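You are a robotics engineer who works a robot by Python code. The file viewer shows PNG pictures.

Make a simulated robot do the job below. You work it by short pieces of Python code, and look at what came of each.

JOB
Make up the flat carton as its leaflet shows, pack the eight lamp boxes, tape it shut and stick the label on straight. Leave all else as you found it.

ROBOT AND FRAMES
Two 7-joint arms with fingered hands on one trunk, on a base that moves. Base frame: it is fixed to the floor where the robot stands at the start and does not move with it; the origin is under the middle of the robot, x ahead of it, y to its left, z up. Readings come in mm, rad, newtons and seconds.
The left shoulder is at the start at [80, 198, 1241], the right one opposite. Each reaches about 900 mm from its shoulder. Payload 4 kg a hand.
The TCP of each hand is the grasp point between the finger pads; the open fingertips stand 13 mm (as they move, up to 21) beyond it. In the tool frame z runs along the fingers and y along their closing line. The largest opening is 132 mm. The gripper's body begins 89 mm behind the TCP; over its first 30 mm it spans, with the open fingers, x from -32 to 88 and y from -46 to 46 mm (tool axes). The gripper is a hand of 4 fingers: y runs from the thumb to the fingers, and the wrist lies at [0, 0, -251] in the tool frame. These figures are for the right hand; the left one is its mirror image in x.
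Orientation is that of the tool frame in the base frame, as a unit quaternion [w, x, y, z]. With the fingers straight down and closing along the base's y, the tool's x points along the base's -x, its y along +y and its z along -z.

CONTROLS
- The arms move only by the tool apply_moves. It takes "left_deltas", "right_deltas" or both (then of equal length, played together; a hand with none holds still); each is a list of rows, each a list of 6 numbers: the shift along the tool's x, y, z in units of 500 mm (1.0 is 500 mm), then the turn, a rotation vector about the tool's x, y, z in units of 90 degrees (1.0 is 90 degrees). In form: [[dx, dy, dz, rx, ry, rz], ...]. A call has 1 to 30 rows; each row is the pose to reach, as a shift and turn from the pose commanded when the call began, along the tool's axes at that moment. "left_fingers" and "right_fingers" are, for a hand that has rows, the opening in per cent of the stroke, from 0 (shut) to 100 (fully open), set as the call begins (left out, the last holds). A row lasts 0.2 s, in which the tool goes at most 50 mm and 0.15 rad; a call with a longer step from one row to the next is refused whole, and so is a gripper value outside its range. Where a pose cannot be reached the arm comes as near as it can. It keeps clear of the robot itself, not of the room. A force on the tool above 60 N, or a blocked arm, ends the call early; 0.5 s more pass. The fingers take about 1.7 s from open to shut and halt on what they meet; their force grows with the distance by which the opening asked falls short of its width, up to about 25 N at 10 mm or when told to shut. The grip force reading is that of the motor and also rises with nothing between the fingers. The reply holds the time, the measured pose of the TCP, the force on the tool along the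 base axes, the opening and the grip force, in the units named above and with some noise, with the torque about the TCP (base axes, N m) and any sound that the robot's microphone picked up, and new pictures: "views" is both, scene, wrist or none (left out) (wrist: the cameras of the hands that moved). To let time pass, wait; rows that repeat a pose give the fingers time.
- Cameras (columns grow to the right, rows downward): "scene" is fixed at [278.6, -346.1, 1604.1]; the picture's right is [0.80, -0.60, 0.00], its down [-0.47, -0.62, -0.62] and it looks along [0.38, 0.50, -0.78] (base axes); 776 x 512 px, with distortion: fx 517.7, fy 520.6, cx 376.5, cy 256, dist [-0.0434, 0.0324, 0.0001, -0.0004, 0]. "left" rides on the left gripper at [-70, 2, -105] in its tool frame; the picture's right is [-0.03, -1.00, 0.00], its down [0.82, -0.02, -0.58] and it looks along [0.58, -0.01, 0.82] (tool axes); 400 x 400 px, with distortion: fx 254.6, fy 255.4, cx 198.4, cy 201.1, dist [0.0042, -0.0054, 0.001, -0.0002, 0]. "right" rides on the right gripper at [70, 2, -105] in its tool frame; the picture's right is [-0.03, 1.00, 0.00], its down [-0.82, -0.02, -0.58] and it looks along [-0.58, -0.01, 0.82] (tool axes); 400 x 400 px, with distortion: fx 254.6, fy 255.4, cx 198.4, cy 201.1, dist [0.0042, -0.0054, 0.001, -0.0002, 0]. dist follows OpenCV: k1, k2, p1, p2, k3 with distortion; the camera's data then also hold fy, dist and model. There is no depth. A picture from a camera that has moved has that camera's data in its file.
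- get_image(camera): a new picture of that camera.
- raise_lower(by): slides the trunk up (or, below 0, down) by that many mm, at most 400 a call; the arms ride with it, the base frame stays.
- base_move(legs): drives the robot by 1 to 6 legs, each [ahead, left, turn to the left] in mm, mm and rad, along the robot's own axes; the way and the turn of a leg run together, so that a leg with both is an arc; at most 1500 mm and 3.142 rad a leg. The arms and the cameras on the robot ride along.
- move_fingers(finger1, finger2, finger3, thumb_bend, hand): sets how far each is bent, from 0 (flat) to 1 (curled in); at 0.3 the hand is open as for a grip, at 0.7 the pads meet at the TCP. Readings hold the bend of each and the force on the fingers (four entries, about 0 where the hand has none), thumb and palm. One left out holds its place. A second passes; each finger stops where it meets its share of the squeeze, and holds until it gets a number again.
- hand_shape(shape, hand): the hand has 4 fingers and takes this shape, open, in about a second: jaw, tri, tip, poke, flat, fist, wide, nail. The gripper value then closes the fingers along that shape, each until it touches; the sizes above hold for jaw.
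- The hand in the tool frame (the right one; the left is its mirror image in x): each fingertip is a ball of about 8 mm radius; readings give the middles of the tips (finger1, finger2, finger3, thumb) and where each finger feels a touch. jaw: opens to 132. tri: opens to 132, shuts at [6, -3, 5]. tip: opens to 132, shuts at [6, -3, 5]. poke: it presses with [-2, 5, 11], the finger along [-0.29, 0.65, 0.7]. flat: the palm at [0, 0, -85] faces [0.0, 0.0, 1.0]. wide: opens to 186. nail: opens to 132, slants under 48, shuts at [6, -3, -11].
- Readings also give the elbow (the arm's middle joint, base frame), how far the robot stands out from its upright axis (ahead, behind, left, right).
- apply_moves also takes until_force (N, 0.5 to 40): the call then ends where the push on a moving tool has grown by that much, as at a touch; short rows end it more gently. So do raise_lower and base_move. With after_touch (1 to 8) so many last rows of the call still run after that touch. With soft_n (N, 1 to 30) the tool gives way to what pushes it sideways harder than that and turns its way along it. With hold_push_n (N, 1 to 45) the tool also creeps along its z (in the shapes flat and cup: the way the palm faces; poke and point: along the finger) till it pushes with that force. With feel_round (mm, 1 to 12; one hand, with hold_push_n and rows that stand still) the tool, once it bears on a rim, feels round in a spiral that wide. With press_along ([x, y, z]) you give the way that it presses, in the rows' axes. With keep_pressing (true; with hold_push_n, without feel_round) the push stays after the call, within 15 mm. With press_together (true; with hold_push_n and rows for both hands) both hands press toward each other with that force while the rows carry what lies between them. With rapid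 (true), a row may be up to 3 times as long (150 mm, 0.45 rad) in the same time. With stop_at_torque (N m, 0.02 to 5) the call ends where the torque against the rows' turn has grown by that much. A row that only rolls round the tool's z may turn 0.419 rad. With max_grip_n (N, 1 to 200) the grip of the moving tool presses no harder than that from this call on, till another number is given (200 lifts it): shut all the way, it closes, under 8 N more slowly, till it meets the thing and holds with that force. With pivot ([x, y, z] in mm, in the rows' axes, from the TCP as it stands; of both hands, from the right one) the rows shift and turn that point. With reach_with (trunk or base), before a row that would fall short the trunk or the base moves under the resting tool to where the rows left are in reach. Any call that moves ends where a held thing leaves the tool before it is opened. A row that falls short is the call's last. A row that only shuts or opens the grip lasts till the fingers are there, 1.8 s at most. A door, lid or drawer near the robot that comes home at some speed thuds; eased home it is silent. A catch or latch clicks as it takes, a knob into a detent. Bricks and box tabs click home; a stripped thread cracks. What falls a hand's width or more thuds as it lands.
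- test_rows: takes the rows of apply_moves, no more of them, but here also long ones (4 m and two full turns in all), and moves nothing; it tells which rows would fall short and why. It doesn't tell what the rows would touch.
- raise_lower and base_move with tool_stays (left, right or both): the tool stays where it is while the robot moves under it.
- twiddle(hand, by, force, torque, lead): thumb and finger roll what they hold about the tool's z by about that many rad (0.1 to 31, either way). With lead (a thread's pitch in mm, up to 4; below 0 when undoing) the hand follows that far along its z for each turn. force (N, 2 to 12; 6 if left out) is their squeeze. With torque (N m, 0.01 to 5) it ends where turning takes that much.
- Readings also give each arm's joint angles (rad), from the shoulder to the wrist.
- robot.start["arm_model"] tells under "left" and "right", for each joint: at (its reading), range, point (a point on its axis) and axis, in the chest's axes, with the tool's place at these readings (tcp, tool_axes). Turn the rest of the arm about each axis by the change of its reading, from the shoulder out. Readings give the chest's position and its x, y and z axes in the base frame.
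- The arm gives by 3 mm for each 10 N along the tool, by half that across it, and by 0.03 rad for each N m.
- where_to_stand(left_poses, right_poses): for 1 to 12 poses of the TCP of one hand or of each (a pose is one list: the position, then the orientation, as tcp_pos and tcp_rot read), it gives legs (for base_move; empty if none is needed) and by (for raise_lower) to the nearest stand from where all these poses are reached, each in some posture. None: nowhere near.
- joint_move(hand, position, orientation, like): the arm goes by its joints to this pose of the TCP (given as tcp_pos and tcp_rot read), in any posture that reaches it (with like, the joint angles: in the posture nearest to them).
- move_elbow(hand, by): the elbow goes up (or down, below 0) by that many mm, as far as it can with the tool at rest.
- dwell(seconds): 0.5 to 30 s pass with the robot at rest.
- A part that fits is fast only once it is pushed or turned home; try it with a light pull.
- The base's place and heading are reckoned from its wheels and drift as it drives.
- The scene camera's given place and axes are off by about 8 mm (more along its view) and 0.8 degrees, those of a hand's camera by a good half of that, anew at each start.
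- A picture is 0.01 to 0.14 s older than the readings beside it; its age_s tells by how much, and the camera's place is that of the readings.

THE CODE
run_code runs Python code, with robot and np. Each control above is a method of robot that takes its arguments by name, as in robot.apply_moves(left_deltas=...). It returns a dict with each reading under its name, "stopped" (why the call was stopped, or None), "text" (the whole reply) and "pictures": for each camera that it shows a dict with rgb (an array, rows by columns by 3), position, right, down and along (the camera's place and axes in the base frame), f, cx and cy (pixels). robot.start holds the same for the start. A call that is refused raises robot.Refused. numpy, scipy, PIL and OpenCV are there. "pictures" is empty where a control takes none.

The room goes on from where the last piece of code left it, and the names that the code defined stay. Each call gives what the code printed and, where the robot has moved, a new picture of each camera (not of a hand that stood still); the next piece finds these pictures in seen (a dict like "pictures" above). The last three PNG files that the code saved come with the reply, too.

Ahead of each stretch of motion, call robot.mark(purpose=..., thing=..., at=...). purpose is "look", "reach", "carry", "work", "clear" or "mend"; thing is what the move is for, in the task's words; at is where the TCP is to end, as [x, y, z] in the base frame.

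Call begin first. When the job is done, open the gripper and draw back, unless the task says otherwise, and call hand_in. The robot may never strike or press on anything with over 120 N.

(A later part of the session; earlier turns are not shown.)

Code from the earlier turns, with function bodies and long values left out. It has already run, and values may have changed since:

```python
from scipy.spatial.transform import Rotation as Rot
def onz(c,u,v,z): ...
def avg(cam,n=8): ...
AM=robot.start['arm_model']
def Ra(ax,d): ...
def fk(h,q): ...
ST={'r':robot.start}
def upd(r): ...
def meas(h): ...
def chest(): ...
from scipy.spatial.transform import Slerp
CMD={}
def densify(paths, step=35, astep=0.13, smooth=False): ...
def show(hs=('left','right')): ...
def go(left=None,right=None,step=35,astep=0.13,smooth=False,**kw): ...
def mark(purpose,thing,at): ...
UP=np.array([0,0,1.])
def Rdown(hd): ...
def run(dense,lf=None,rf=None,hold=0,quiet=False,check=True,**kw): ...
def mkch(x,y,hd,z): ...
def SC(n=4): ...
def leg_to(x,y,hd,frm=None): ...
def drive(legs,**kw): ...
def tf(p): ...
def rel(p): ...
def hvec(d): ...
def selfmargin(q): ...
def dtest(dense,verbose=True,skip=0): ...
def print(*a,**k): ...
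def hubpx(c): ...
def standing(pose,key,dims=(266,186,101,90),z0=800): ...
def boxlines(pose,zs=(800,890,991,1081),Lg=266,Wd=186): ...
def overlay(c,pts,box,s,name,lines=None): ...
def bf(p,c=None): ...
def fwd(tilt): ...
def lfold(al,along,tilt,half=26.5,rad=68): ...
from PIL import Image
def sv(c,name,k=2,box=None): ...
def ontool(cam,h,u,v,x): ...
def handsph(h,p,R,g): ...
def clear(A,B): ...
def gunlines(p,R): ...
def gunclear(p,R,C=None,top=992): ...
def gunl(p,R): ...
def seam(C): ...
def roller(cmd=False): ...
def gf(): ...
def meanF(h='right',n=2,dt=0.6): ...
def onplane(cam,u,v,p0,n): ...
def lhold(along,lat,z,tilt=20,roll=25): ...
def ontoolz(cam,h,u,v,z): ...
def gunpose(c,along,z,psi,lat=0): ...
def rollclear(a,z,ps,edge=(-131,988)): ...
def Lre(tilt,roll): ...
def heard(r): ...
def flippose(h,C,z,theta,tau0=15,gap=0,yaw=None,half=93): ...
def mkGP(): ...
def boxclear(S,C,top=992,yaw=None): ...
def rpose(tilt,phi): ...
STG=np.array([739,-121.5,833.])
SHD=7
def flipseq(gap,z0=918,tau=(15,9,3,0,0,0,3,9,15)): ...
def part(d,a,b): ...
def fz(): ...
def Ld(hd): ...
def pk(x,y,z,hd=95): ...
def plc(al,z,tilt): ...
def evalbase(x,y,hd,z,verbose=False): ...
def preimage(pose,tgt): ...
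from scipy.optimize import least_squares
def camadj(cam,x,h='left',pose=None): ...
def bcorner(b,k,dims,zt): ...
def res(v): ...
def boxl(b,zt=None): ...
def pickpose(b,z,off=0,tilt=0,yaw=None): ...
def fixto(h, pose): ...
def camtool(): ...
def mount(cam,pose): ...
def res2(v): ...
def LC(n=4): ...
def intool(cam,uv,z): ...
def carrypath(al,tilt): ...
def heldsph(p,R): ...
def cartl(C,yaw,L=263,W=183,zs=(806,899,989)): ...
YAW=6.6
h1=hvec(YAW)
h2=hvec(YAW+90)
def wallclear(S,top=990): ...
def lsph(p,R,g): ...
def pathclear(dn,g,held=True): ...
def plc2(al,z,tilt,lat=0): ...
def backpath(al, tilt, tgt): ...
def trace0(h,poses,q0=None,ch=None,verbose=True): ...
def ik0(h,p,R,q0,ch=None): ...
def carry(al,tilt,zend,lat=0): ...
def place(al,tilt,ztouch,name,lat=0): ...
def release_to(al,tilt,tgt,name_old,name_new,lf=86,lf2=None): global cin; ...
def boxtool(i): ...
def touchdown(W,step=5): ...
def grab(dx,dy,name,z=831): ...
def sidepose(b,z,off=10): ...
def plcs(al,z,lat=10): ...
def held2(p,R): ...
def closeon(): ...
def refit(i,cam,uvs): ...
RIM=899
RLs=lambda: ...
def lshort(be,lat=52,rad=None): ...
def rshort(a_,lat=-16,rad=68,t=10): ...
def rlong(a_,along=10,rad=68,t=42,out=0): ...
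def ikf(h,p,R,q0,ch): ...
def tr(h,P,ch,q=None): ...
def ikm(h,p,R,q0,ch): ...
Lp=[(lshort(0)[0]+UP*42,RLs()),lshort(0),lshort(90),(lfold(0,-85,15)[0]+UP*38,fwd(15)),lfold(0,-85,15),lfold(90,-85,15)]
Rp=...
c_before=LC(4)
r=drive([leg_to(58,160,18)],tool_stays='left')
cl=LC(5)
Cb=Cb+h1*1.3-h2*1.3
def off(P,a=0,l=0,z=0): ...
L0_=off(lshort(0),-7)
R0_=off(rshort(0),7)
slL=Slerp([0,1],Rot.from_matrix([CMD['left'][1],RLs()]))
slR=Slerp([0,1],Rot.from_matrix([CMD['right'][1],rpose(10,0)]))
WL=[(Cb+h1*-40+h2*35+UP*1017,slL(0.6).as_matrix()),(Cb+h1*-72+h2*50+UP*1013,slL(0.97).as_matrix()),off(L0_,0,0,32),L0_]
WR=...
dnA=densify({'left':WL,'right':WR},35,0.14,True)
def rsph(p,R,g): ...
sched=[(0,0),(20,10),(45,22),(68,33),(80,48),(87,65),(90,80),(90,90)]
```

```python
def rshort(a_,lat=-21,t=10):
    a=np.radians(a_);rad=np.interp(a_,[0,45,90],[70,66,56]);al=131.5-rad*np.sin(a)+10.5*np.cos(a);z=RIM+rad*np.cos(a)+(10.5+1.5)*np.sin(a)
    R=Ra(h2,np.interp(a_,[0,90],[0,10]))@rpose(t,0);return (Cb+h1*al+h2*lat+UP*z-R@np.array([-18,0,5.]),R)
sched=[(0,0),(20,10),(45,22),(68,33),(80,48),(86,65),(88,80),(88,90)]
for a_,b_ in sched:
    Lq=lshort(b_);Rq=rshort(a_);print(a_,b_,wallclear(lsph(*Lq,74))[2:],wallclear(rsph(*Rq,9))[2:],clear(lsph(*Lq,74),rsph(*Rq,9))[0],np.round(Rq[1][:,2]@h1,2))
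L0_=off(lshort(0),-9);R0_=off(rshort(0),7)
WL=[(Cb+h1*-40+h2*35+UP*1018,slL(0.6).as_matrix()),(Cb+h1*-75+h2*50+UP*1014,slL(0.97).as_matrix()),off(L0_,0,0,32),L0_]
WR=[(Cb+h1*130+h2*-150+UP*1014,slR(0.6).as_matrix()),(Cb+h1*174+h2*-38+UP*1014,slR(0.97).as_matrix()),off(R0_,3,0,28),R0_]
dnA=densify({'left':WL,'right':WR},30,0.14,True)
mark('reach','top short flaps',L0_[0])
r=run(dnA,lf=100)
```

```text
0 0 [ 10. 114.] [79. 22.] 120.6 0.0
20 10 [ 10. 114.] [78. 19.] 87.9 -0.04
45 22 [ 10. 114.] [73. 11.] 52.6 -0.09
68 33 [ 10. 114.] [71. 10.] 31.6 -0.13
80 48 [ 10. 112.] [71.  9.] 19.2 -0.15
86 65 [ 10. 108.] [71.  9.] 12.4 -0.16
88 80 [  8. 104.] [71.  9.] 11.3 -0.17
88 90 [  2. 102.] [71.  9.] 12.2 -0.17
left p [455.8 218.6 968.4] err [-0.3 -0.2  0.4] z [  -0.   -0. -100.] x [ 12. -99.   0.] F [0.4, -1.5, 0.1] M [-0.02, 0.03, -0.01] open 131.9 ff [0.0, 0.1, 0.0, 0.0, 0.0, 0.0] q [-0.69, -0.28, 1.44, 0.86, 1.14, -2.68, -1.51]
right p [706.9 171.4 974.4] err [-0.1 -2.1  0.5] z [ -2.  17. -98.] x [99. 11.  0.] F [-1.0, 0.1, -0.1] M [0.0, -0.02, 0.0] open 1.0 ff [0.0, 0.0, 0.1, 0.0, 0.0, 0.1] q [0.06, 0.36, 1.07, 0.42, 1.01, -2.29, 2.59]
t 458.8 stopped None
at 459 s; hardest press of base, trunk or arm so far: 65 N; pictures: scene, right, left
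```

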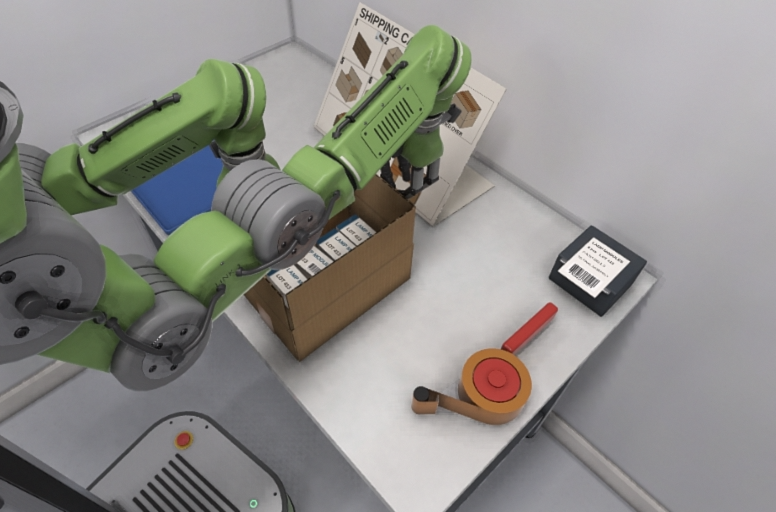

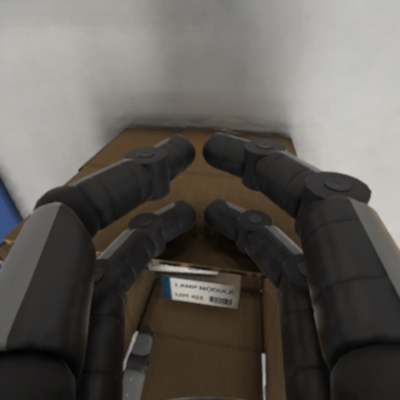

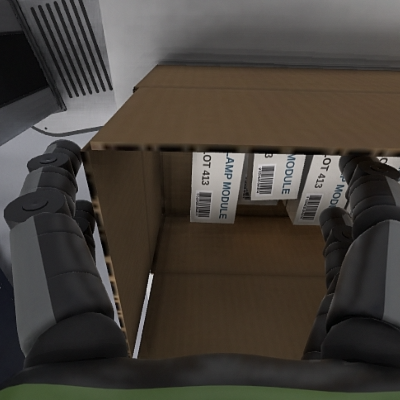

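```python
mark('work','fold the top short flaps',lshort(90)[0])
S1=[(0,0),(10,5),(20,10),(32,16),(45,22),(57,28),(68,33),(76,41)]
r=go(left=[lshort(b_) for a_,b_ in S1],right=[rshort(a_) for a_,b_ in S1],step=16,smooth=True)
cl=LC(3);Image.fromarray(cl['rgb']).resize((800,800),Image.BICUBIC).save('a.png')
```

```text
left p [504.8 224.5 958.1] err [-2.6 -0.2  1.1] z [  -0.   -0. -100.] x [ 11. -99.   0.] F [-5.8, -0.1, 1.1] M [0.0, 0.12, -0.1] open 131.7 ff [1.7, 2.9, 0.0, 0.0, 0.0, 0.0] q [-0.64, -0.04, 1.22, 0.78, 1.04, -2.57, -1.67]
right p [635.3 164.1 929.9] err [-0.4 -1.1  2.7] z [-16.  16. -97.] x [ 98.  12. -15.] F [3.1, -0.2, 4.0] M [0.0, 0.06, 0.06] open 1.2 ff [0.0, 3.8, 0.0, 0.1, 0.0, 0.1] q [0.06, 0.13, 1.23, 0.38, 1.09, -2.36, 2.65]
t 460.8 stopped None
at 461 s; hardest press of base, trunk or arm so far: 65 N; pictures: scene, right, left, a.png
```

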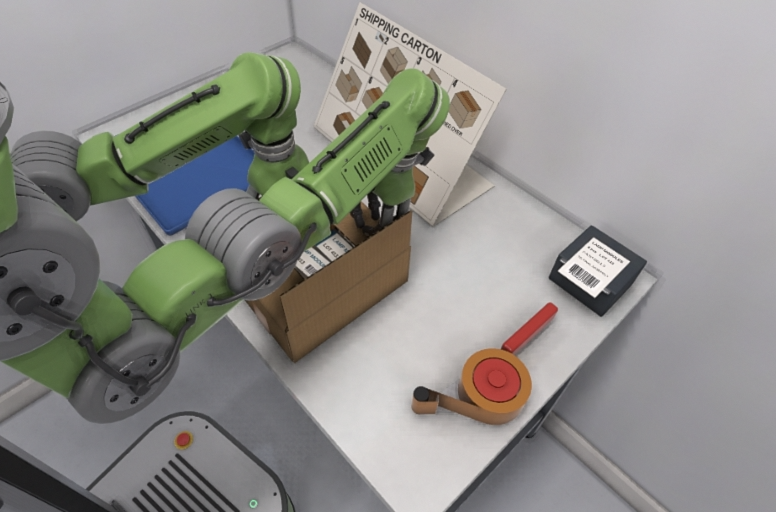

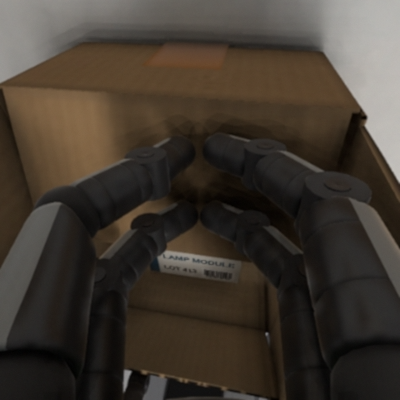

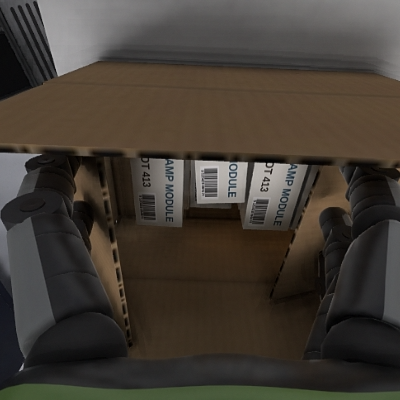

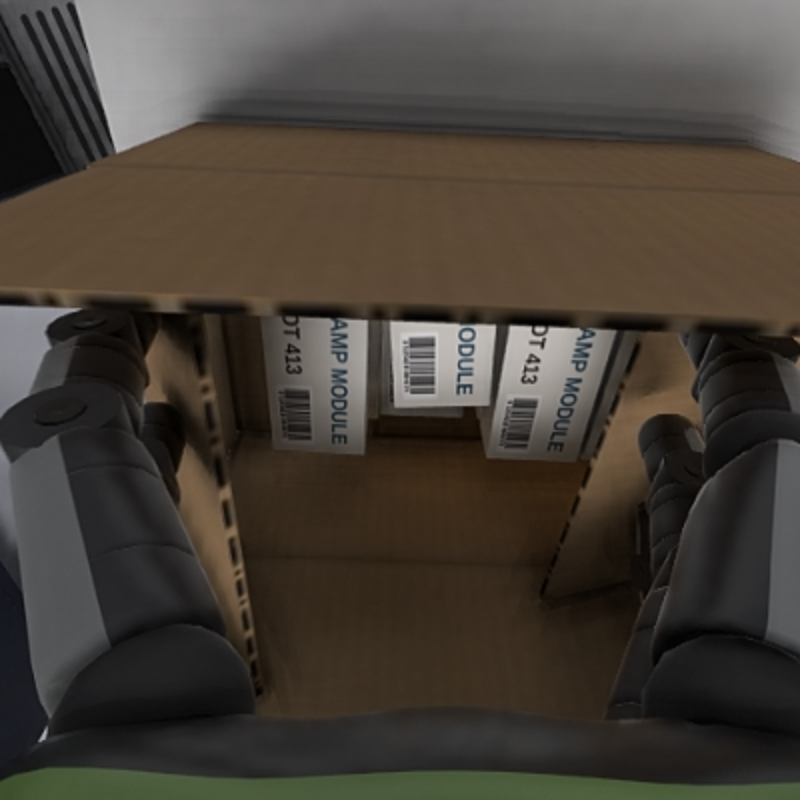

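```python
for (u,v_,z) in [(0,298,989),(798,329,989),(198,123,800),(753,145,800),(112,165,899),(798,190,899)]:
    print(np.round(bf(onz(cl,u/2-.25,v_/2-.25,z),Cb),1))
cr=avg('right',4)
for (u,v_,z) in [(80,43,800),(322,52,800),(1,85,899),(358,113,899)]:
    print('R',np.round(bf(onz(cr,u,v_,z),Cb),1))
overlay(cr,None,(0,0,400,400),2.2,'b.png',cartl(Cb,YAW,266,186,(800,899,989)));
overlay(cl,None,(0,0,400,400),2.2,'a.png',cartl(Cb,YAW,266,186,(800,899,989)));
```

```text
[-103.   90.  989.]
[ 35.9  87.8 989. ]
[-131.2   94.7  800. ]
[131.8  91.2 800. ]
[-124.9   94.4  899. ]
[ 90.5  92.  899. ]
R [132.9  97.9 800. ]
R [124.7 -93.3 800. ]
R [134.3  89.9 899. ]
R [123.9 -93.2 899. ]
at 461 s; hardest press of base, trunk or arm so far: 65 N; pictures: b.png, a.png
```

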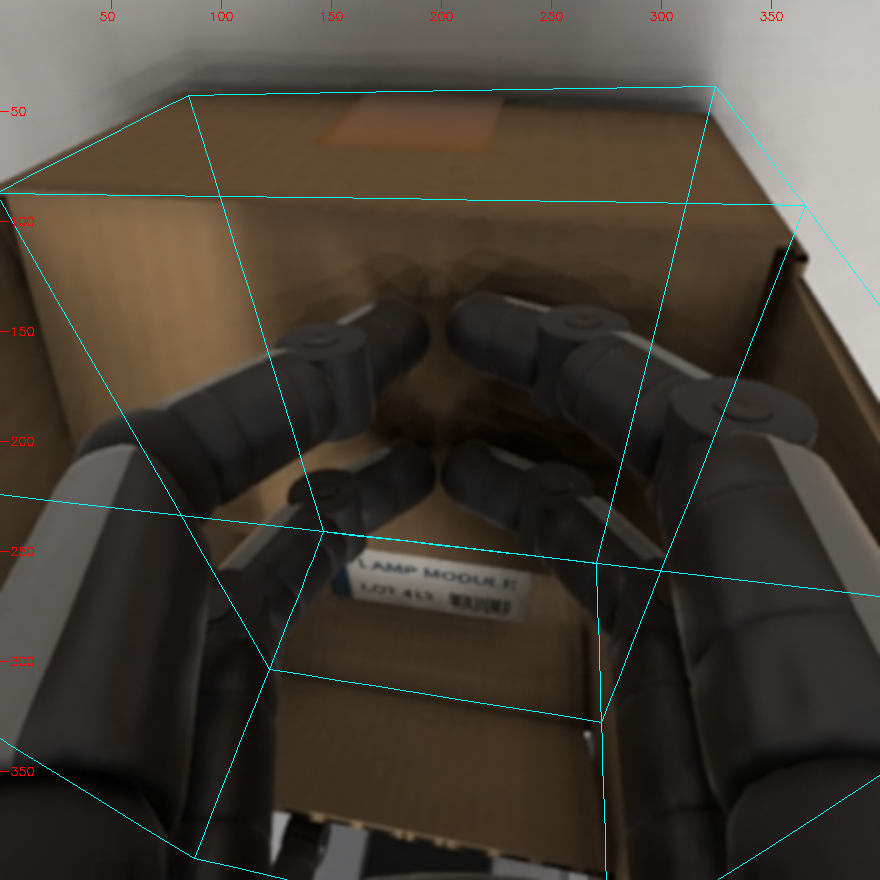

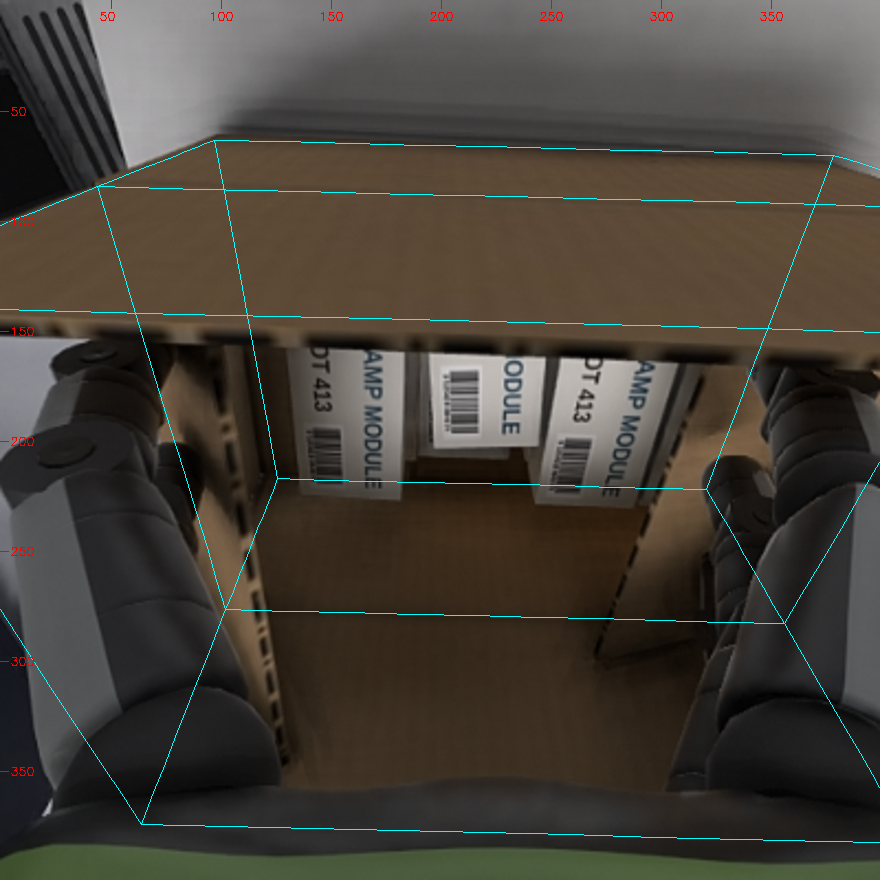

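```python
Cb=Cb-h1*3.0;YAW=5.9;h1=hvec(YAW);h2=hvec(YAW+90);c=Cb.copy()
S2=[(80,50),(86,65),(88,80),(88,89)]
r=go(left=[lshort(b_,51) for a_,b_ in S2],right=[rshort(a_) for a_,b_ in S2],step=14,smooth=True)
print(r['left_touch'])
cl=LC(3);Image.fromarray(cl['rgb']).resize((800,800),Image.BICUBIC).save('a.png')
```

```text
left p [529.6 226.1 919.6] err [-0.6 -0.3  4.1] z [  -1.   -0. -100.] x [ 10. -99.   0.] F [-2.3, -0.7, 2.3] M [-0.05, 0.21, 0.0] open 130.7 ff [1.4, 2.4, 0.4, 0.0, 0.3, 0.1] q [-0.62, 0.09, 0.99, 0.79, 0.92, -2.41, -1.82]
right p [631.8 160.9 919.4] err [ 0.4 -2.7  4.6] z [-18.  16. -97.] x [ 98.  10. -16.] F [0.0, -2.1, 8.4] M [-0.02, -0.14, -0.08] open 1.1 ff [5.9, 1.7, 0.0, 0.0, 0.1, 0.0] q [0.06, 0.13, 1.22, 0.38, 1.07, -2.34, 2.65]
t 462.4 stopped None
[[-18.3, 71.7, 12.3], [17.7, 71.9, 11.3], [17.1, -74.2, 13.3], None]
at 462 s; hardest press of base, trunk or arm so far: 65 N; pictures: scene, right, left, a.png
```

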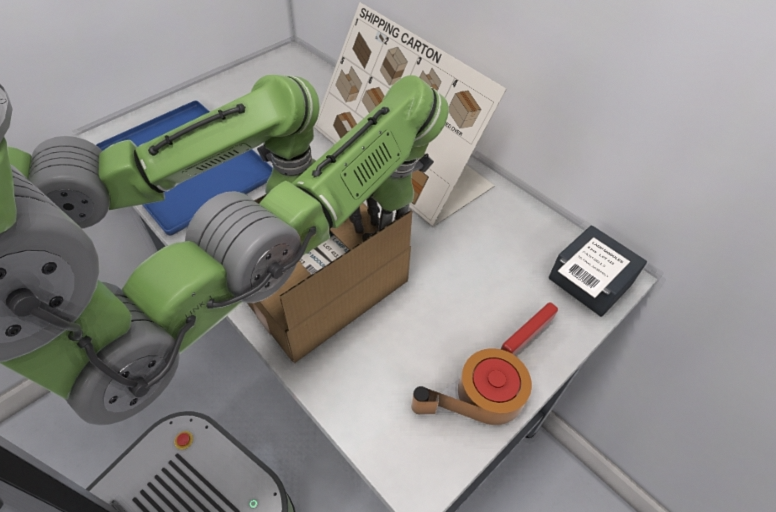

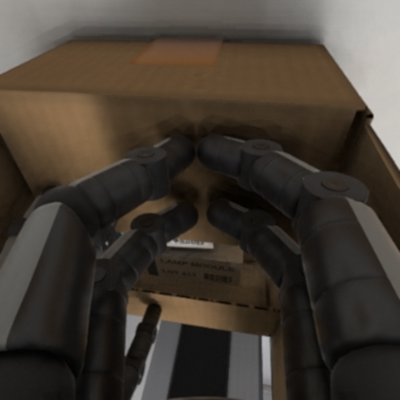

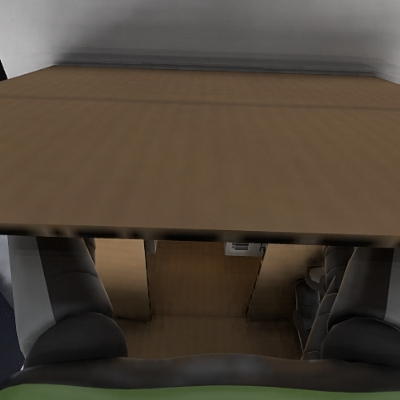

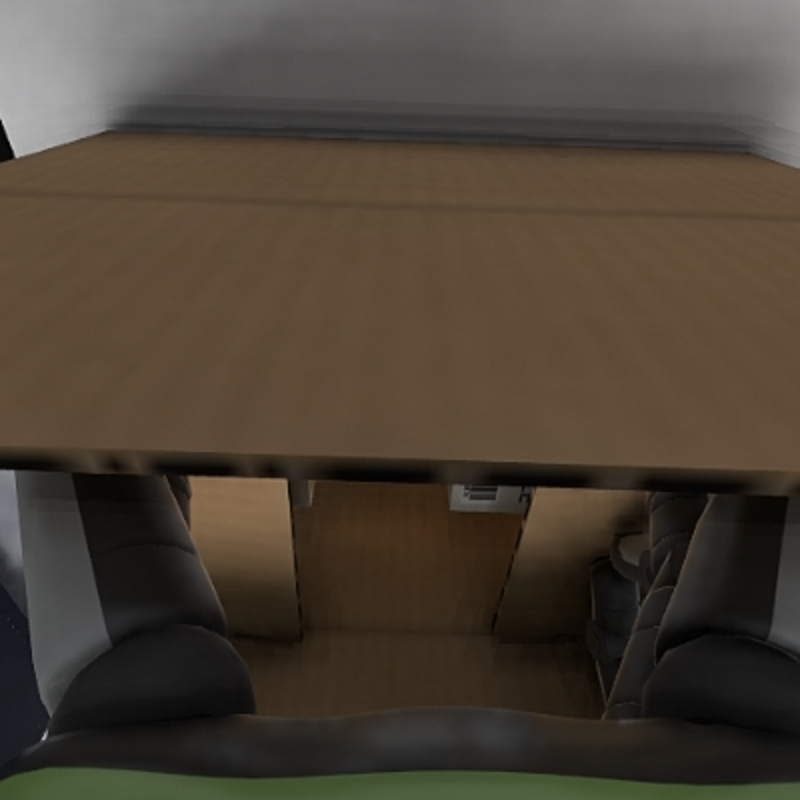

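```python
RIM=900
pR,RR_=CMD['right'];R1_=rlong(0,45,out=8)
WR=[(pR-RR_[:,2]*45+h2*4,rpose(10,0)),(Cb+h1*85+h2*-38+UP*1006,rpose(14,0)),(Cb+h1*65+h2*-95+UP*1016,rpose(26,0)),(Cb+h1*48+h2*-128+UP*1000,rpose(38,0)),R1_]
Lh=off(CMD['left'],0,0,-4)
dn=densify({'right':WR,'left':[Lh]*len(WR)},30,0.14,True)
for (pl,Rl),(pr,Rr) in zip(dn['left'],dn['right']):
    print(np.round(bf(pr,Cb)),wallclear(rsph(pr,Rr,9))[2:],clear(lsph(pl,Rl,74),rsph(pr,Rr,9))[0])
print(dtest(dn));tr('right',dn['right'][::2]+[rlong(a_,45) for a_ in (0,45,90)],chest())
```

```text
[101. -24. 944.] [73.  8.] 20.9
[ 99. -28. 973.] [84. 14.] 31.8
[  88.  -35. 1001.] [101.  26.] 35.7
[  79.  -52. 1011.] [122.  20.] 38.0
[  69.  -83. 1015.] [155.   6.] 56.8
[  58. -111. 1013.] [182.  13.] 81.3
[  48. -128. 1000.] [199.  15.] 101.7
[  45. -120.  972.] [190.   4.] 101.7
True
right [101. -24. 944.] q [   5    4  130   47  104 -232  264] e 0 m 0.64 elb [ 363.   41. 1154.] wr [ 658.  120. 1191.]
right [  88.  -35. 1001.] q [   9  -10  154   49  117 -243  270] e 0 m 0.50 elb [ 342.   28. 1173.] wr [ 633.   93. 1246.]
right [  69.  -83. 1015.] q [  30  -23  166   49  142 -250  262] e 0 m 0.36 elb [ 325.   -4. 1175.] wr [ 623.    0. 1246.]
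right [  48. -128. 1000.] q [  53  -27  164   42  169 -253  246] e 0 m 0.31 elb [ 314.  -34. 1166.] wr [ 612. -101. 1198.]
right [  45. -112.  972.] q [  53  -30  155   47  167 -244  238] e 0 m 0.28 elb [ 309.  -32. 1147.] wr [ 609.  -98. 1159.]
right [ 45. -55. 962.] q [  40  -37  153   58  158 -229  237] e 0 m 0.21 elb [ 297.  -15. 1135.] wr [ 603.  -41. 1149.]
right [ 45. -27. 923.] q [  33  -37  142   62  148 -214  228] e 0 m 0.22 elb [ 293.   -8. 1116.] wr [ 600.  -14. 1110.]
at 462 s; hardest press of base, trunk or arm so far: 65 N; pictures: scene
```

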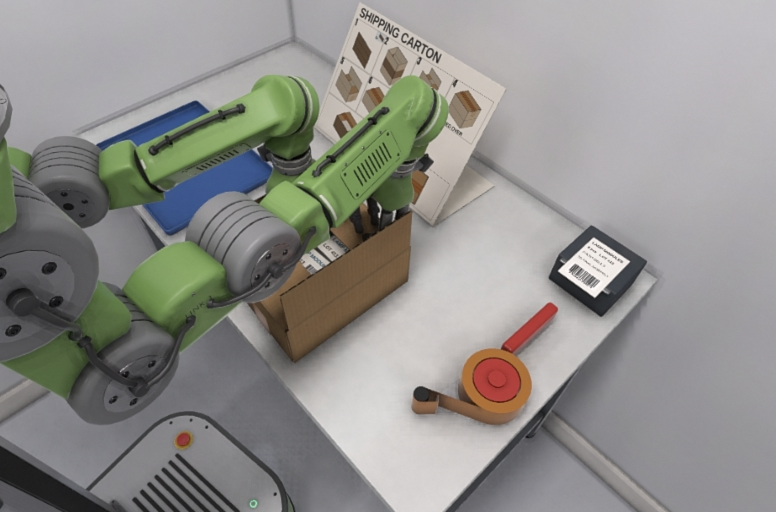

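```python
WR=[(pR-RR_[:,2]*45+h2*4,rpose(10,0)),(Cb+h1*85+h2*-38+UP*1009,rpose(14,0)),(Cb+h1*65+h2*-95+UP*1021,rpose(26,0)),(Cb+h1*48+h2*-130+UP*1002,rpose(38,0)),R1_]
dn=densify({'right':WR,'left':[Lh]*len(WR)},28,0.14,True)
mark('reach','right top long flap',R1_[0])
r=run(dn);print(r['left_touch'])
cl=LC(3);cs=SC(3);overlay(cs,None,(180,120,480,380),3.4,'a.png',cartl(Cb,YAW,266,186,(800,900,990)));
```

```text
right p [590.6  61.2 971. ] err [-2.1 -0.  -0.7] z [ -7.  67. -74.] x [99. 11.  0.] F [0.3, -0.2, 0.1] M [0.01, 0.03, 0.0] open 1.2 ff [0.0, 0.1, 0.0, 0.0, 0.1, 0.0] q [0.56, -0.29, 1.55, 0.47, 1.71, -2.49, 2.4]
left p [530.9 226.2 914.3] err [ 0.7 -0.2  2.8] z [   0.   -0. -100.] x [ 10. -99.   0.] F [-0.5, 0.0, 5.8] M [0.0, 0.02, 0.06] open 131.0 ff [1.6, 1.5, 1.3, 0.0, 1.5, 0.1] q [-0.62, 0.08, 1.01, 0.78, 0.9, -2.39, -1.83]
t 464.8 stopped None
[[-18.3, 74.1, 12.4], [18.2, 72.6, 12.2], [18.1, -73.5, 12.2], [-18.1, -74.3, 11.5]]
at 465 s; hardest press of base, trunk or arm so far: 65 N; pictures: scene, right, left, a.png
```

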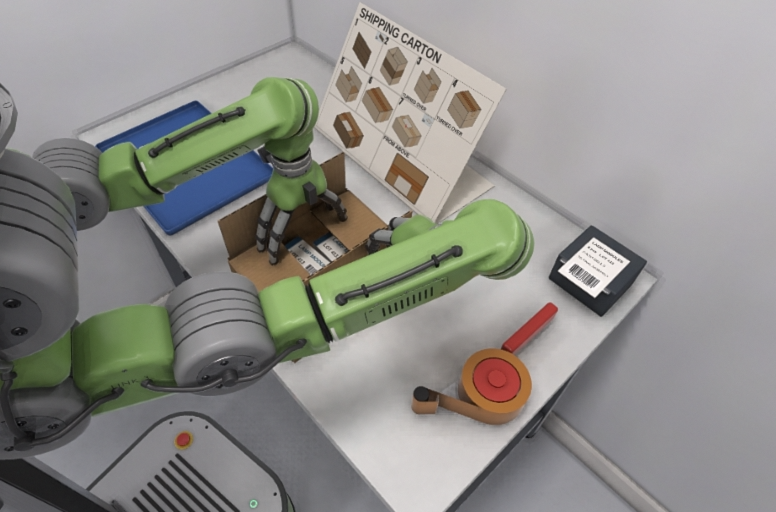

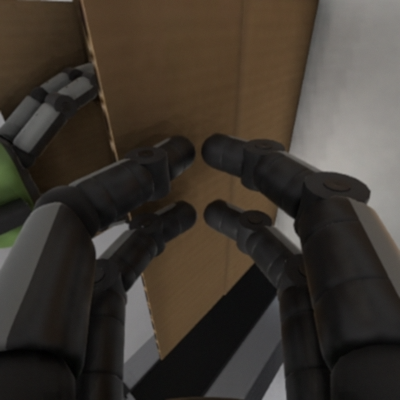

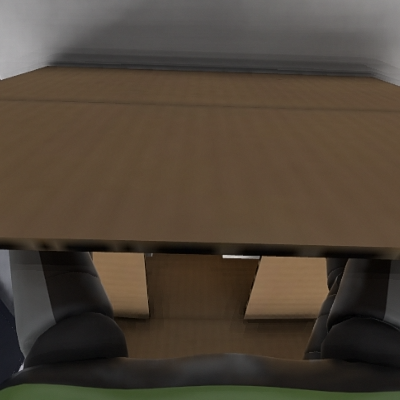

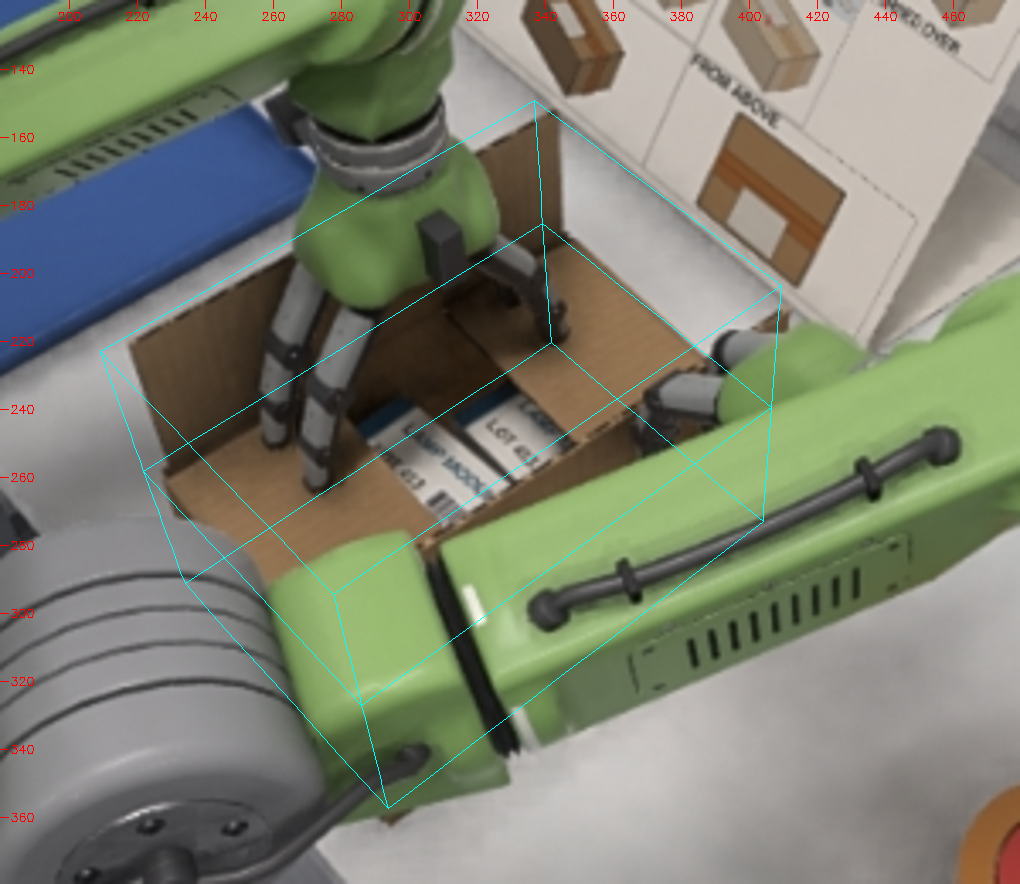

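```python
mark('work','fold the right top long flap',rlong(90,45)[0])
r=go(right=[rlong(a_,45) for a_ in (0,12,25,40,55,70,82,90)],step=14,smooth=True)
show(('left',));print(r['right_touch'],r['right_fingertips'])
cl=LC(3);cs=SC(3);overlay(cs,None,(180,120,480,380),3.4,'a.png');
```

```text
right p [582.6 151.8 929.3] err [-0.5 -1.8  6.4] z [ -7.  67. -74.] x [99. 11.  0.] F [-0.3, -3.6, 5.3] M [-0.07, 0.02, 0.02] open 1.6 ff [2.7, 4.0, 0.1, 0.0, 0.0, 0.1] q [0.34, -0.39, 1.45, 0.62, 1.5, -2.17, 2.31]
t 467.0 stopped None
left p [531.8 226.6 915.1] err [1.6 0.2 3.6] z [   0.    0. -100.] x [ 10. -99.  -0.] F [0.1, 1.6, 2.9] M [0.02, -0.06, 0.0] open 131.1 ff [0.3, 0.5, 0.7, 0.1, 1.2, 0.1] q [-0.62, 0.08, 1.01, 0.79, 0.9, -2.38, -1.83]
t 467.0 stopped None
[[18.2, 10.9, 9.7], [-18.3, 10.8, 10.6], None, None] [[18.1, 7.4, 3.9], [-17.7, 7.0, 4.1], [-18.3, -9.9, 5.1], [18.2, -9.3, 5.9]]
at 467 s; hardest press of base, trunk or arm so far: 65 N; pictures: scene, right, a.png
```

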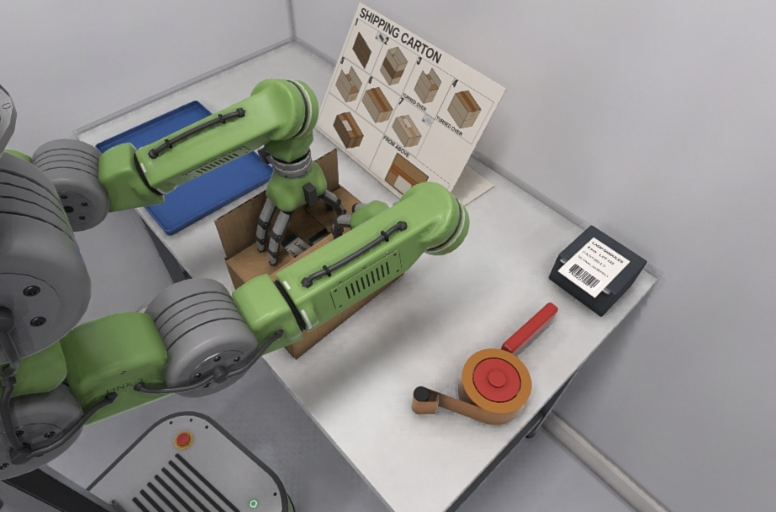

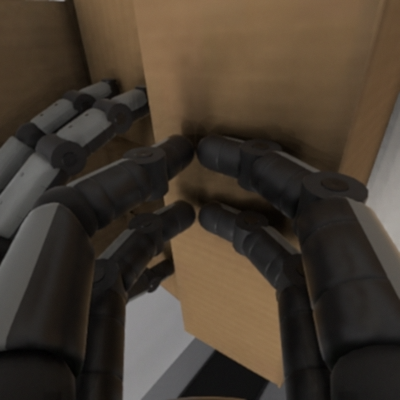

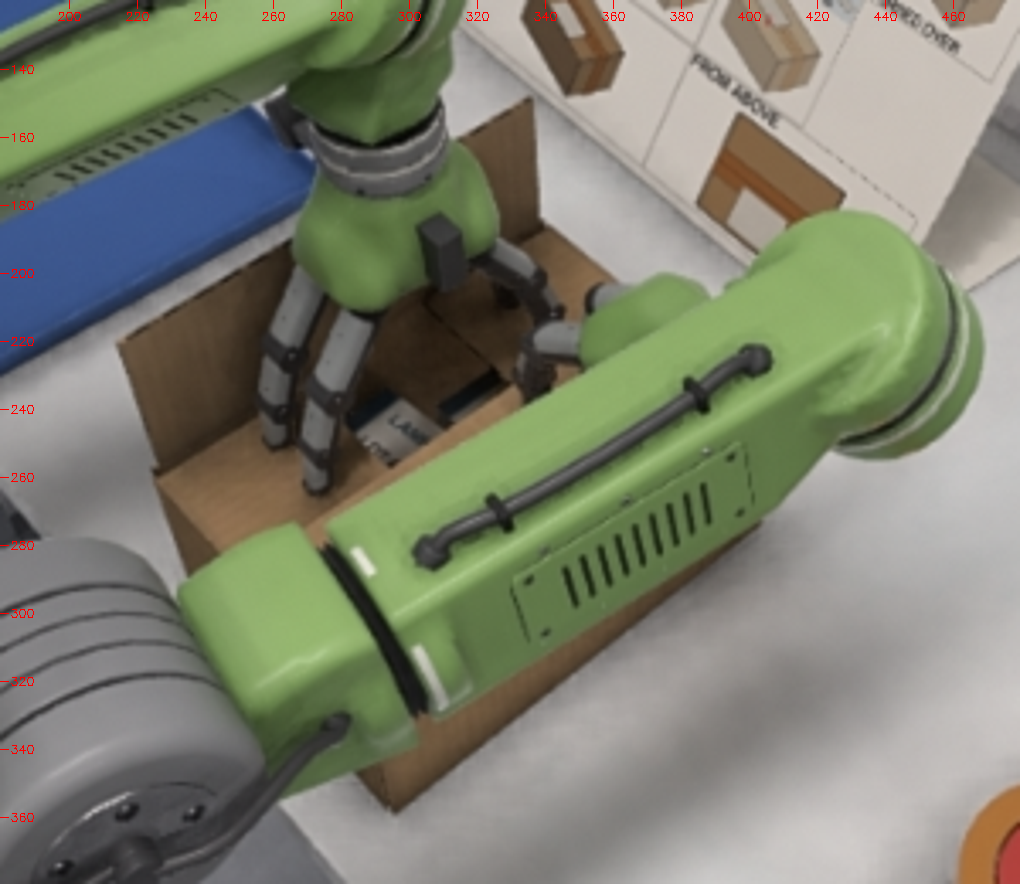

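```python
def press(h,F,rows=5,d=None,**kw):
    R=CMD[h][1];a=R.T@(-UP if d is None else d)
    r=upd(robot.apply_moves(**{h+'_deltas':[[0.]*6]*rows},hold_push_n=F,press_along=[float(x) for x in a],**kw))
    for l in r['text'].split('\n'):
        if ':' not in l or l.startswith('heard'): print('>>',l)
    CMD[h]=(meas(h)[0],R);show();return r
mark('work','hold the right top long flap down',rlong(90,45)[0])
r=press('right',18,6,keep_pressing=True);print(r['right_touch'])
cl=LC(4);cr=avg('right',3)
for t_ in r['right_touch']:
    if t_: print(np.round(bf(meas('right')[0]+meas('right')[1]@np.array(t_),Cb),1))
overlay(cl,None,(0,0,400,400),2.2,'a.png',cartl(Cb,YAW,266,186,(800,900,990)));
```

```text
left p [530.3 226.6 914.4] err [0.1 0.2 2.9] z [   0.   -0. -100.] x [ 10. -99.   0.] F [1.0, 0.2, 1.9] M [0.0, 0.05, 0.03] open 130.9 ff [0.7, 0.5, 0.8, 0.2, 0.2, 0.1] q [-0.62, 0.09, 1.0, 0.78, 0.9, -2.38, -1.84]
right p [582.9 152.1 920.6] err [0. 0. 0.] z [ -6.  66. -75.] x [99. 10.  1.] F [-2.7, 0.7, 17.7] M [-0.42, 0.07, 0.0] open 2.5 ff [6.7, 10.7, 0.0, 0.1, 0.0, 0.1] q [0.34, -0.38, 1.43, 0.63, 1.47, -2.15, 2.28]
t 468.7 stopped None
[[18.0, 29.0, -4.1], [-18.2, 29.4, -4.4], None, None]
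[ 62.8 -52.7 904.5]
[ 26.6 -53.2 904.2]
at 469 s; hardest press of base, trunk or arm so far: 65 N; pictures: scene, right, a.png
```

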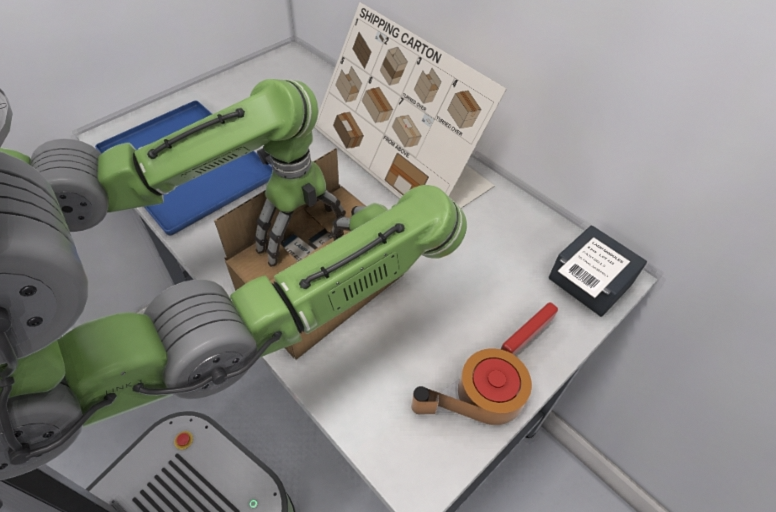

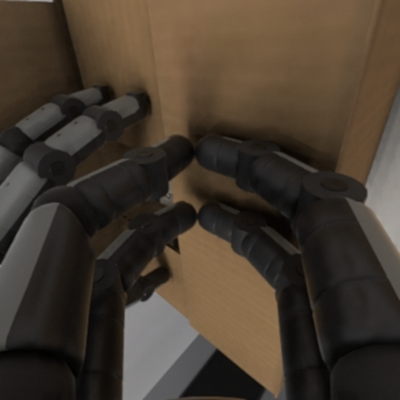

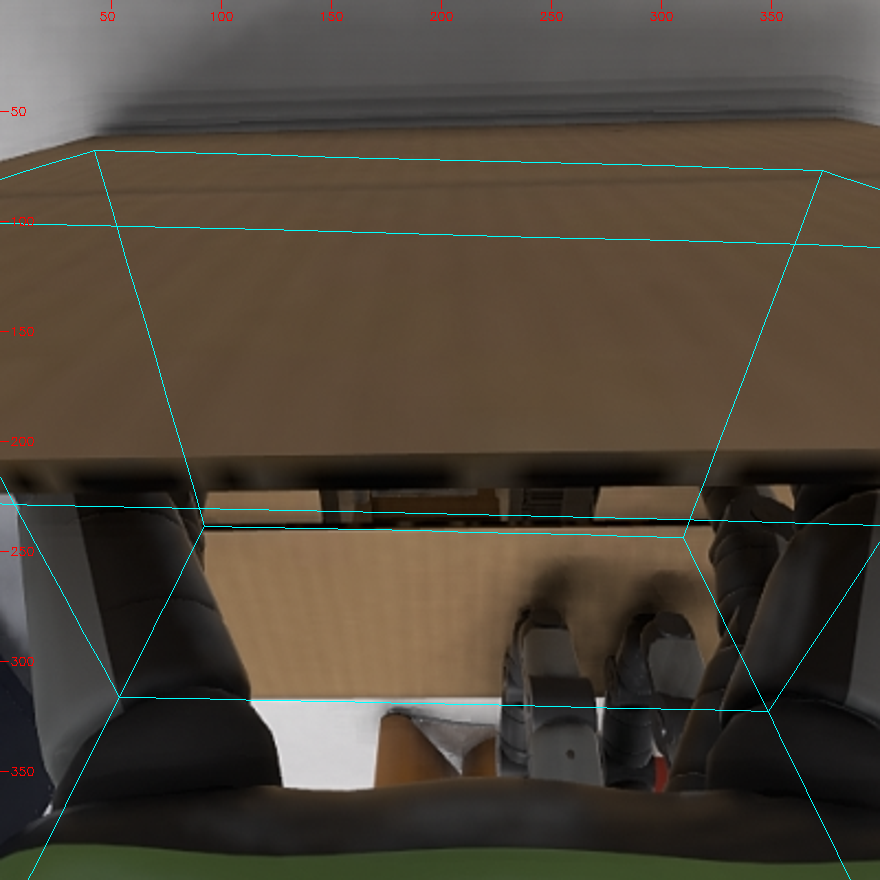

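```python
P_={k:bf(onz(cl,*uv,z),Cb) for k,(uv,z) in dict(bn=((44,61.5),800),bf_=((378,53),800),cn=((1,88),901),cf=((398,80),901),e1=((94,241),904.4),e2=((320,239.5),904.4),h1_=((115,318.5),903),h2_=((226,317),903),t1=((1,208),991),t2=((398,204),991)).items()}
for k in P_: print(k,np.round(P_[k],1))
```

```text
bn [-130.3   97.7  800. ]
bf_ [129.7 109.8 800. ]
cn [-98.8  99.1 901. ]
cf [ 82.3 107.  901. ]
e1 [-74.4   5.9 904.4]
e2 [ 74.   12.1 904.4]
h1_ [-76.5 -89.  903. ]
h2_ [ 20.9 -82.9 903. ]
t1 [-41.2  98.8 991. ]
t2 [ 27.6 101.7 991. ]
at 469 s; hardest press of base, trunk or arm so far: 65 N; pictures: none, as the robot has not moved
```

```python
Cb=Cb+h2*9.8+h1*0.7;YAW=8.4;h1=hvec(YAW);h2=hvec(YAW+90);c=Cb.copy();RIM=900
pL,RL_=CMD['left'];L1_=off(lfold(0,-85,15),0,7,0);slL=Slerp([0,1],Rot.from_matrix([RL_,L1_[1]]))
WL=[(pL+UP*45,RL_),(pL+UP*98-h1*8,slL(0.06).as_matrix()),(Cb+h1*-55+h2*68+UP*1022,slL(0.6).as_matrix()),(off(L1_,0,0,36)[0],slL(0.97).as_matrix()),L1_]
dn=densify({'left':WL},28,0.14,True);SR_=rsph(*meas('right'),9)
for i,(pl,Rl) in enumerate(dn['left']):
    g=max(26.5,74-i*4);print(np.round(bf(pl,Cb)),g,wallclear(lsph(pl,Rl,g),992)[2],clear(lsph(pl,Rl,g),SR_)[0])
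print(dtest(dn));tr('left',dn['left'][::3]+[L1_]+[lfold(a_,-85,15) for a_ in (45,90)],chest())
```

```text
[  1.  41. 939.] 74 18.0 31.4
[  1.  41. 966.] 70 19.0 35.4
[ -4.  41. 999.] 66 20.0 45.0
[  -9.   42. 1011.] 62 19.0 53.5
[ -16.   44. 1014.] 58 14.0 65.4
[ -24.   48. 1017.] 54 12.0 74.5
[ -32.   53. 1019.] 50 12.0 84.8
[ -41.   58. 1021.] 46 14.0 89.3
[ -48.   63. 1022.] 42 16.0 91.2
[ -54.   67. 1022.] 38 17.0 92.7
[ -59.   71. 1022.] 34 17.0 94.5
[ -63.   76. 1021.] 30 16.0 98.0
[ -66.   80. 1019.] 26.5 14.0 102.3
[ -68.   82. 1017.] 26.5 12.0 104.0
[ -69.   83. 1011.] 26.5 7.0 102.8
[-69.  83. 979.] 26.5 4.0 97.3
True
left [  1.  41. 939.] q [ -62    9  107   74   95 -246 -178] e 0 m 1.19 elb [ 244.  316. 1123.] wr [ 530.  226. 1190.]
left [  -9.   42. 1011.] q [ -62    3  140   57  108 -261 -151] e 0 m 1.13 elb [ 237.  318. 1167.] wr [ 515.  229. 1262.]
left [ -32.   53. 1019.] q [ -62  -21  159   66  102 -254 -117] e 0 m 0.89 elb [ 199.  330. 1163.] wr [ 473.  242. 1270.]
left [ -54.   67. 1022.] q [ -63  -43  166   87   97 -251  -80] e 0 m 0.67 elb [ 164.  340. 1148.] wr [ 432.  252. 1270.]
left [ -66.   80. 1019.] q [ -65  -57  166  103   87 -246  -44] e 0 m 0.53 elb [ 139.  347. 1136.] wr [ 402.  254. 1265.]
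left [-69.  83. 979.] q [ -68  -63  156  112   70 -228  -28] e 0 m 0.47 elb [ 122.  351. 1115.] wr [ 391.  248. 1222.]
left [-69.  83. 979.] q [ -68  -63  156  112   70 -228  -28] e 0 m 0.47 elb [ 122.  351. 1115.] wr [ 391.  248. 1222.]
left [-69.  25. 967.] q [ -82  -48  149   99   64 -224  -17] e 0 m 0.62 elb [ 143.  331. 1116.] wr [ 399.  190. 1210.]
left [-69.  -3. 922.] q [ -87  -39  135   94   54 -209  -19] e 0 m 0.71 elb [ 148.  322. 1101.] wr [ 403.  163. 1165.]
at 469 s; hardest press of base, trunk or arm so far: 65 N; pictures: scene
```

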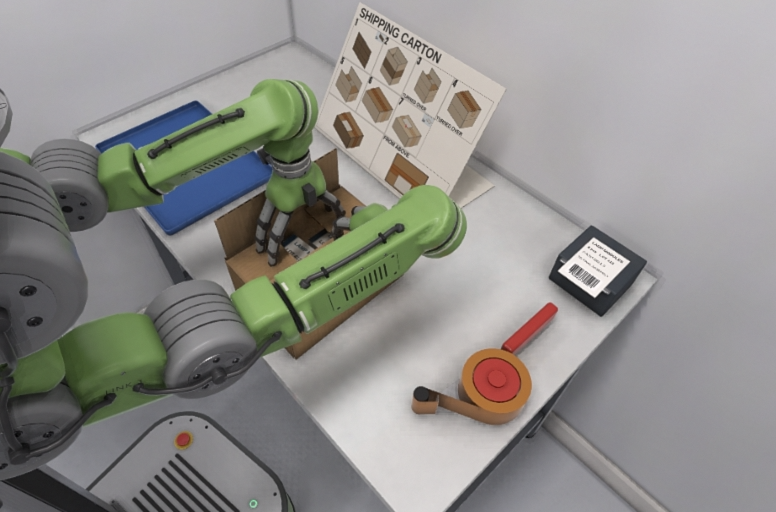

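```python
mark('reach','left top long flap',L1_[0])
r=run(dn,lf=28,max_grip_n=200);show(('right',));print(r['left_fingertips'])
cl=LC(4);overlay(cl,None,(0,0,400,400),2.2,'a.png',cartl(Cb,YAW,266,186,(800,903,991)));
```

```text
left p [452.7 260.2 981.7] err [-2.3  2.7  2.7] z [ 26.   4. -97.] x [95. 14. 26.] F [-0.1, 0.4, 0.2] M [-0.01, 0.02, 0.0] open 36.9 ff [0.0, 0.0, 0.1, 0.0, 0.0, 0.0] q [-0.68, -0.66, 1.58, 1.12, 0.68, -2.27, -0.29]
t 472.4 stopped None
right p [583.6 154.  923.8] err [0.7 1.9 3.2] z [ -6.  66. -75.] x [99. 10.  1.] F [-0.4, 1.8, 17.7] M [-0.44, 0.05, -0.02] open 2.0 ff [7.0, 10.6, 0.1, 0.0, 0.1, 0.0] q [0.34, -0.37, 1.39, 0.67, 1.49, -2.16, 2.3]
t 472.4 stopped None
[[-17.8, 25.7, 5.1], [17.9, 26.0, 5.2], [17.7, -26.1, 4.7], [-17.8, -25.5, 5.2]]
at 472 s; hardest press of base, trunk or arm so far: 65 N; pictures: scene, left, a.png
```

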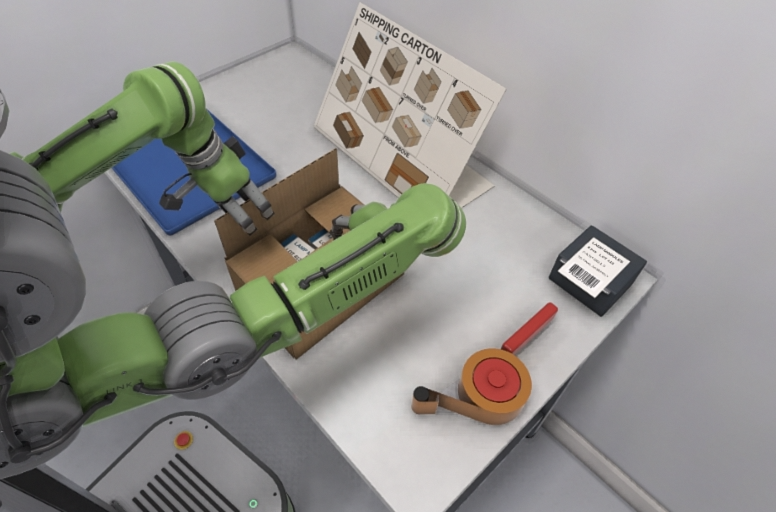

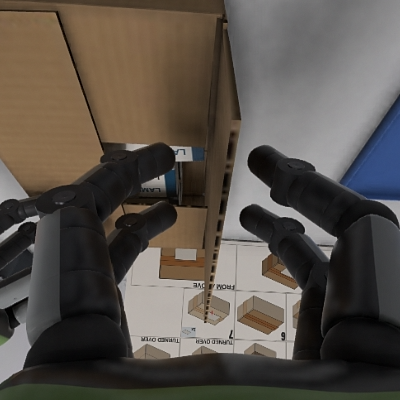

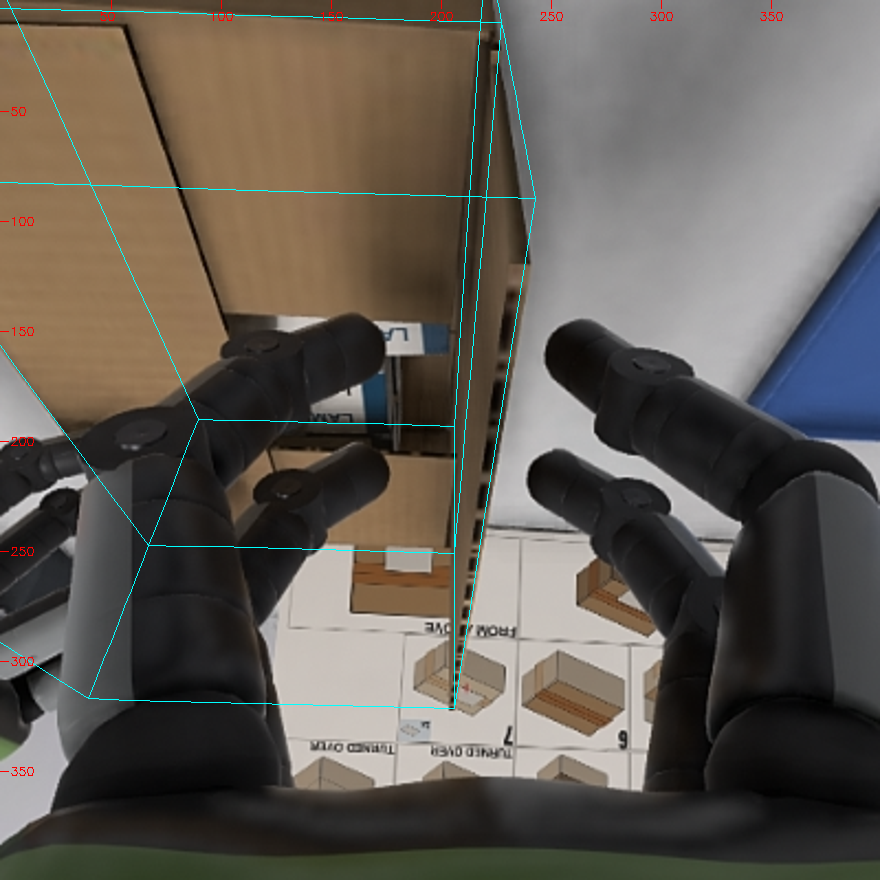

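```python
mark('work','fold the left top long flap',lfold(90,-85,15)[0])
CMD['left']=(meas('left')[0],CMD['left'][1])
r=go(left=[lfold(a_,-85,15) for a_ in (0,12,25,40,55,70,82,90)],step=14,smooth=True)
show(('right',));print(r['left_touch'])
cl=LC(4);overlay(cl,None,(0,0,400,400),2.2,'a.png',cartl(Cb,YAW,266,186,(800,903,904)));
```

```text
left p [468.  170.2 924.8] err [ 0.4 -2.2  2.3] z [ 26.   4. -96.] x [95. 14. 26.] F [-0.7, 0.6, 5.6] M [0.09, 0.15, 0.03] open 33.5 ff [0.7, 0.0, 0.1, 0.0, 4.3, 0.0] q [-0.88, -0.37, 1.32, 0.96, 0.55, -2.11, -0.18]
t 474.8 stopped None
right p [583.6 153.  922.8] err [0.7 0.9 2.2] z [ -6.  66. -75.] x [99. 10.  1.] F [-0.6, 1.0, 16.1] M [-0.44, 0.02, -0.04] open 2.9 ff [7.0, 10.0, 0.1, 0.1, 0.1, 0.1] q [0.34, -0.37, 1.39, 0.67, 1.48, -2.16, 2.3]
t 474.8 stopped None
[[-23.3, 25.0, 14.4], None, None, [-23.4, -21.9, 13.7]]
at 475 s; hardest press of base, trunk or arm so far: 65 N; pictures: scene, left, a.png
```

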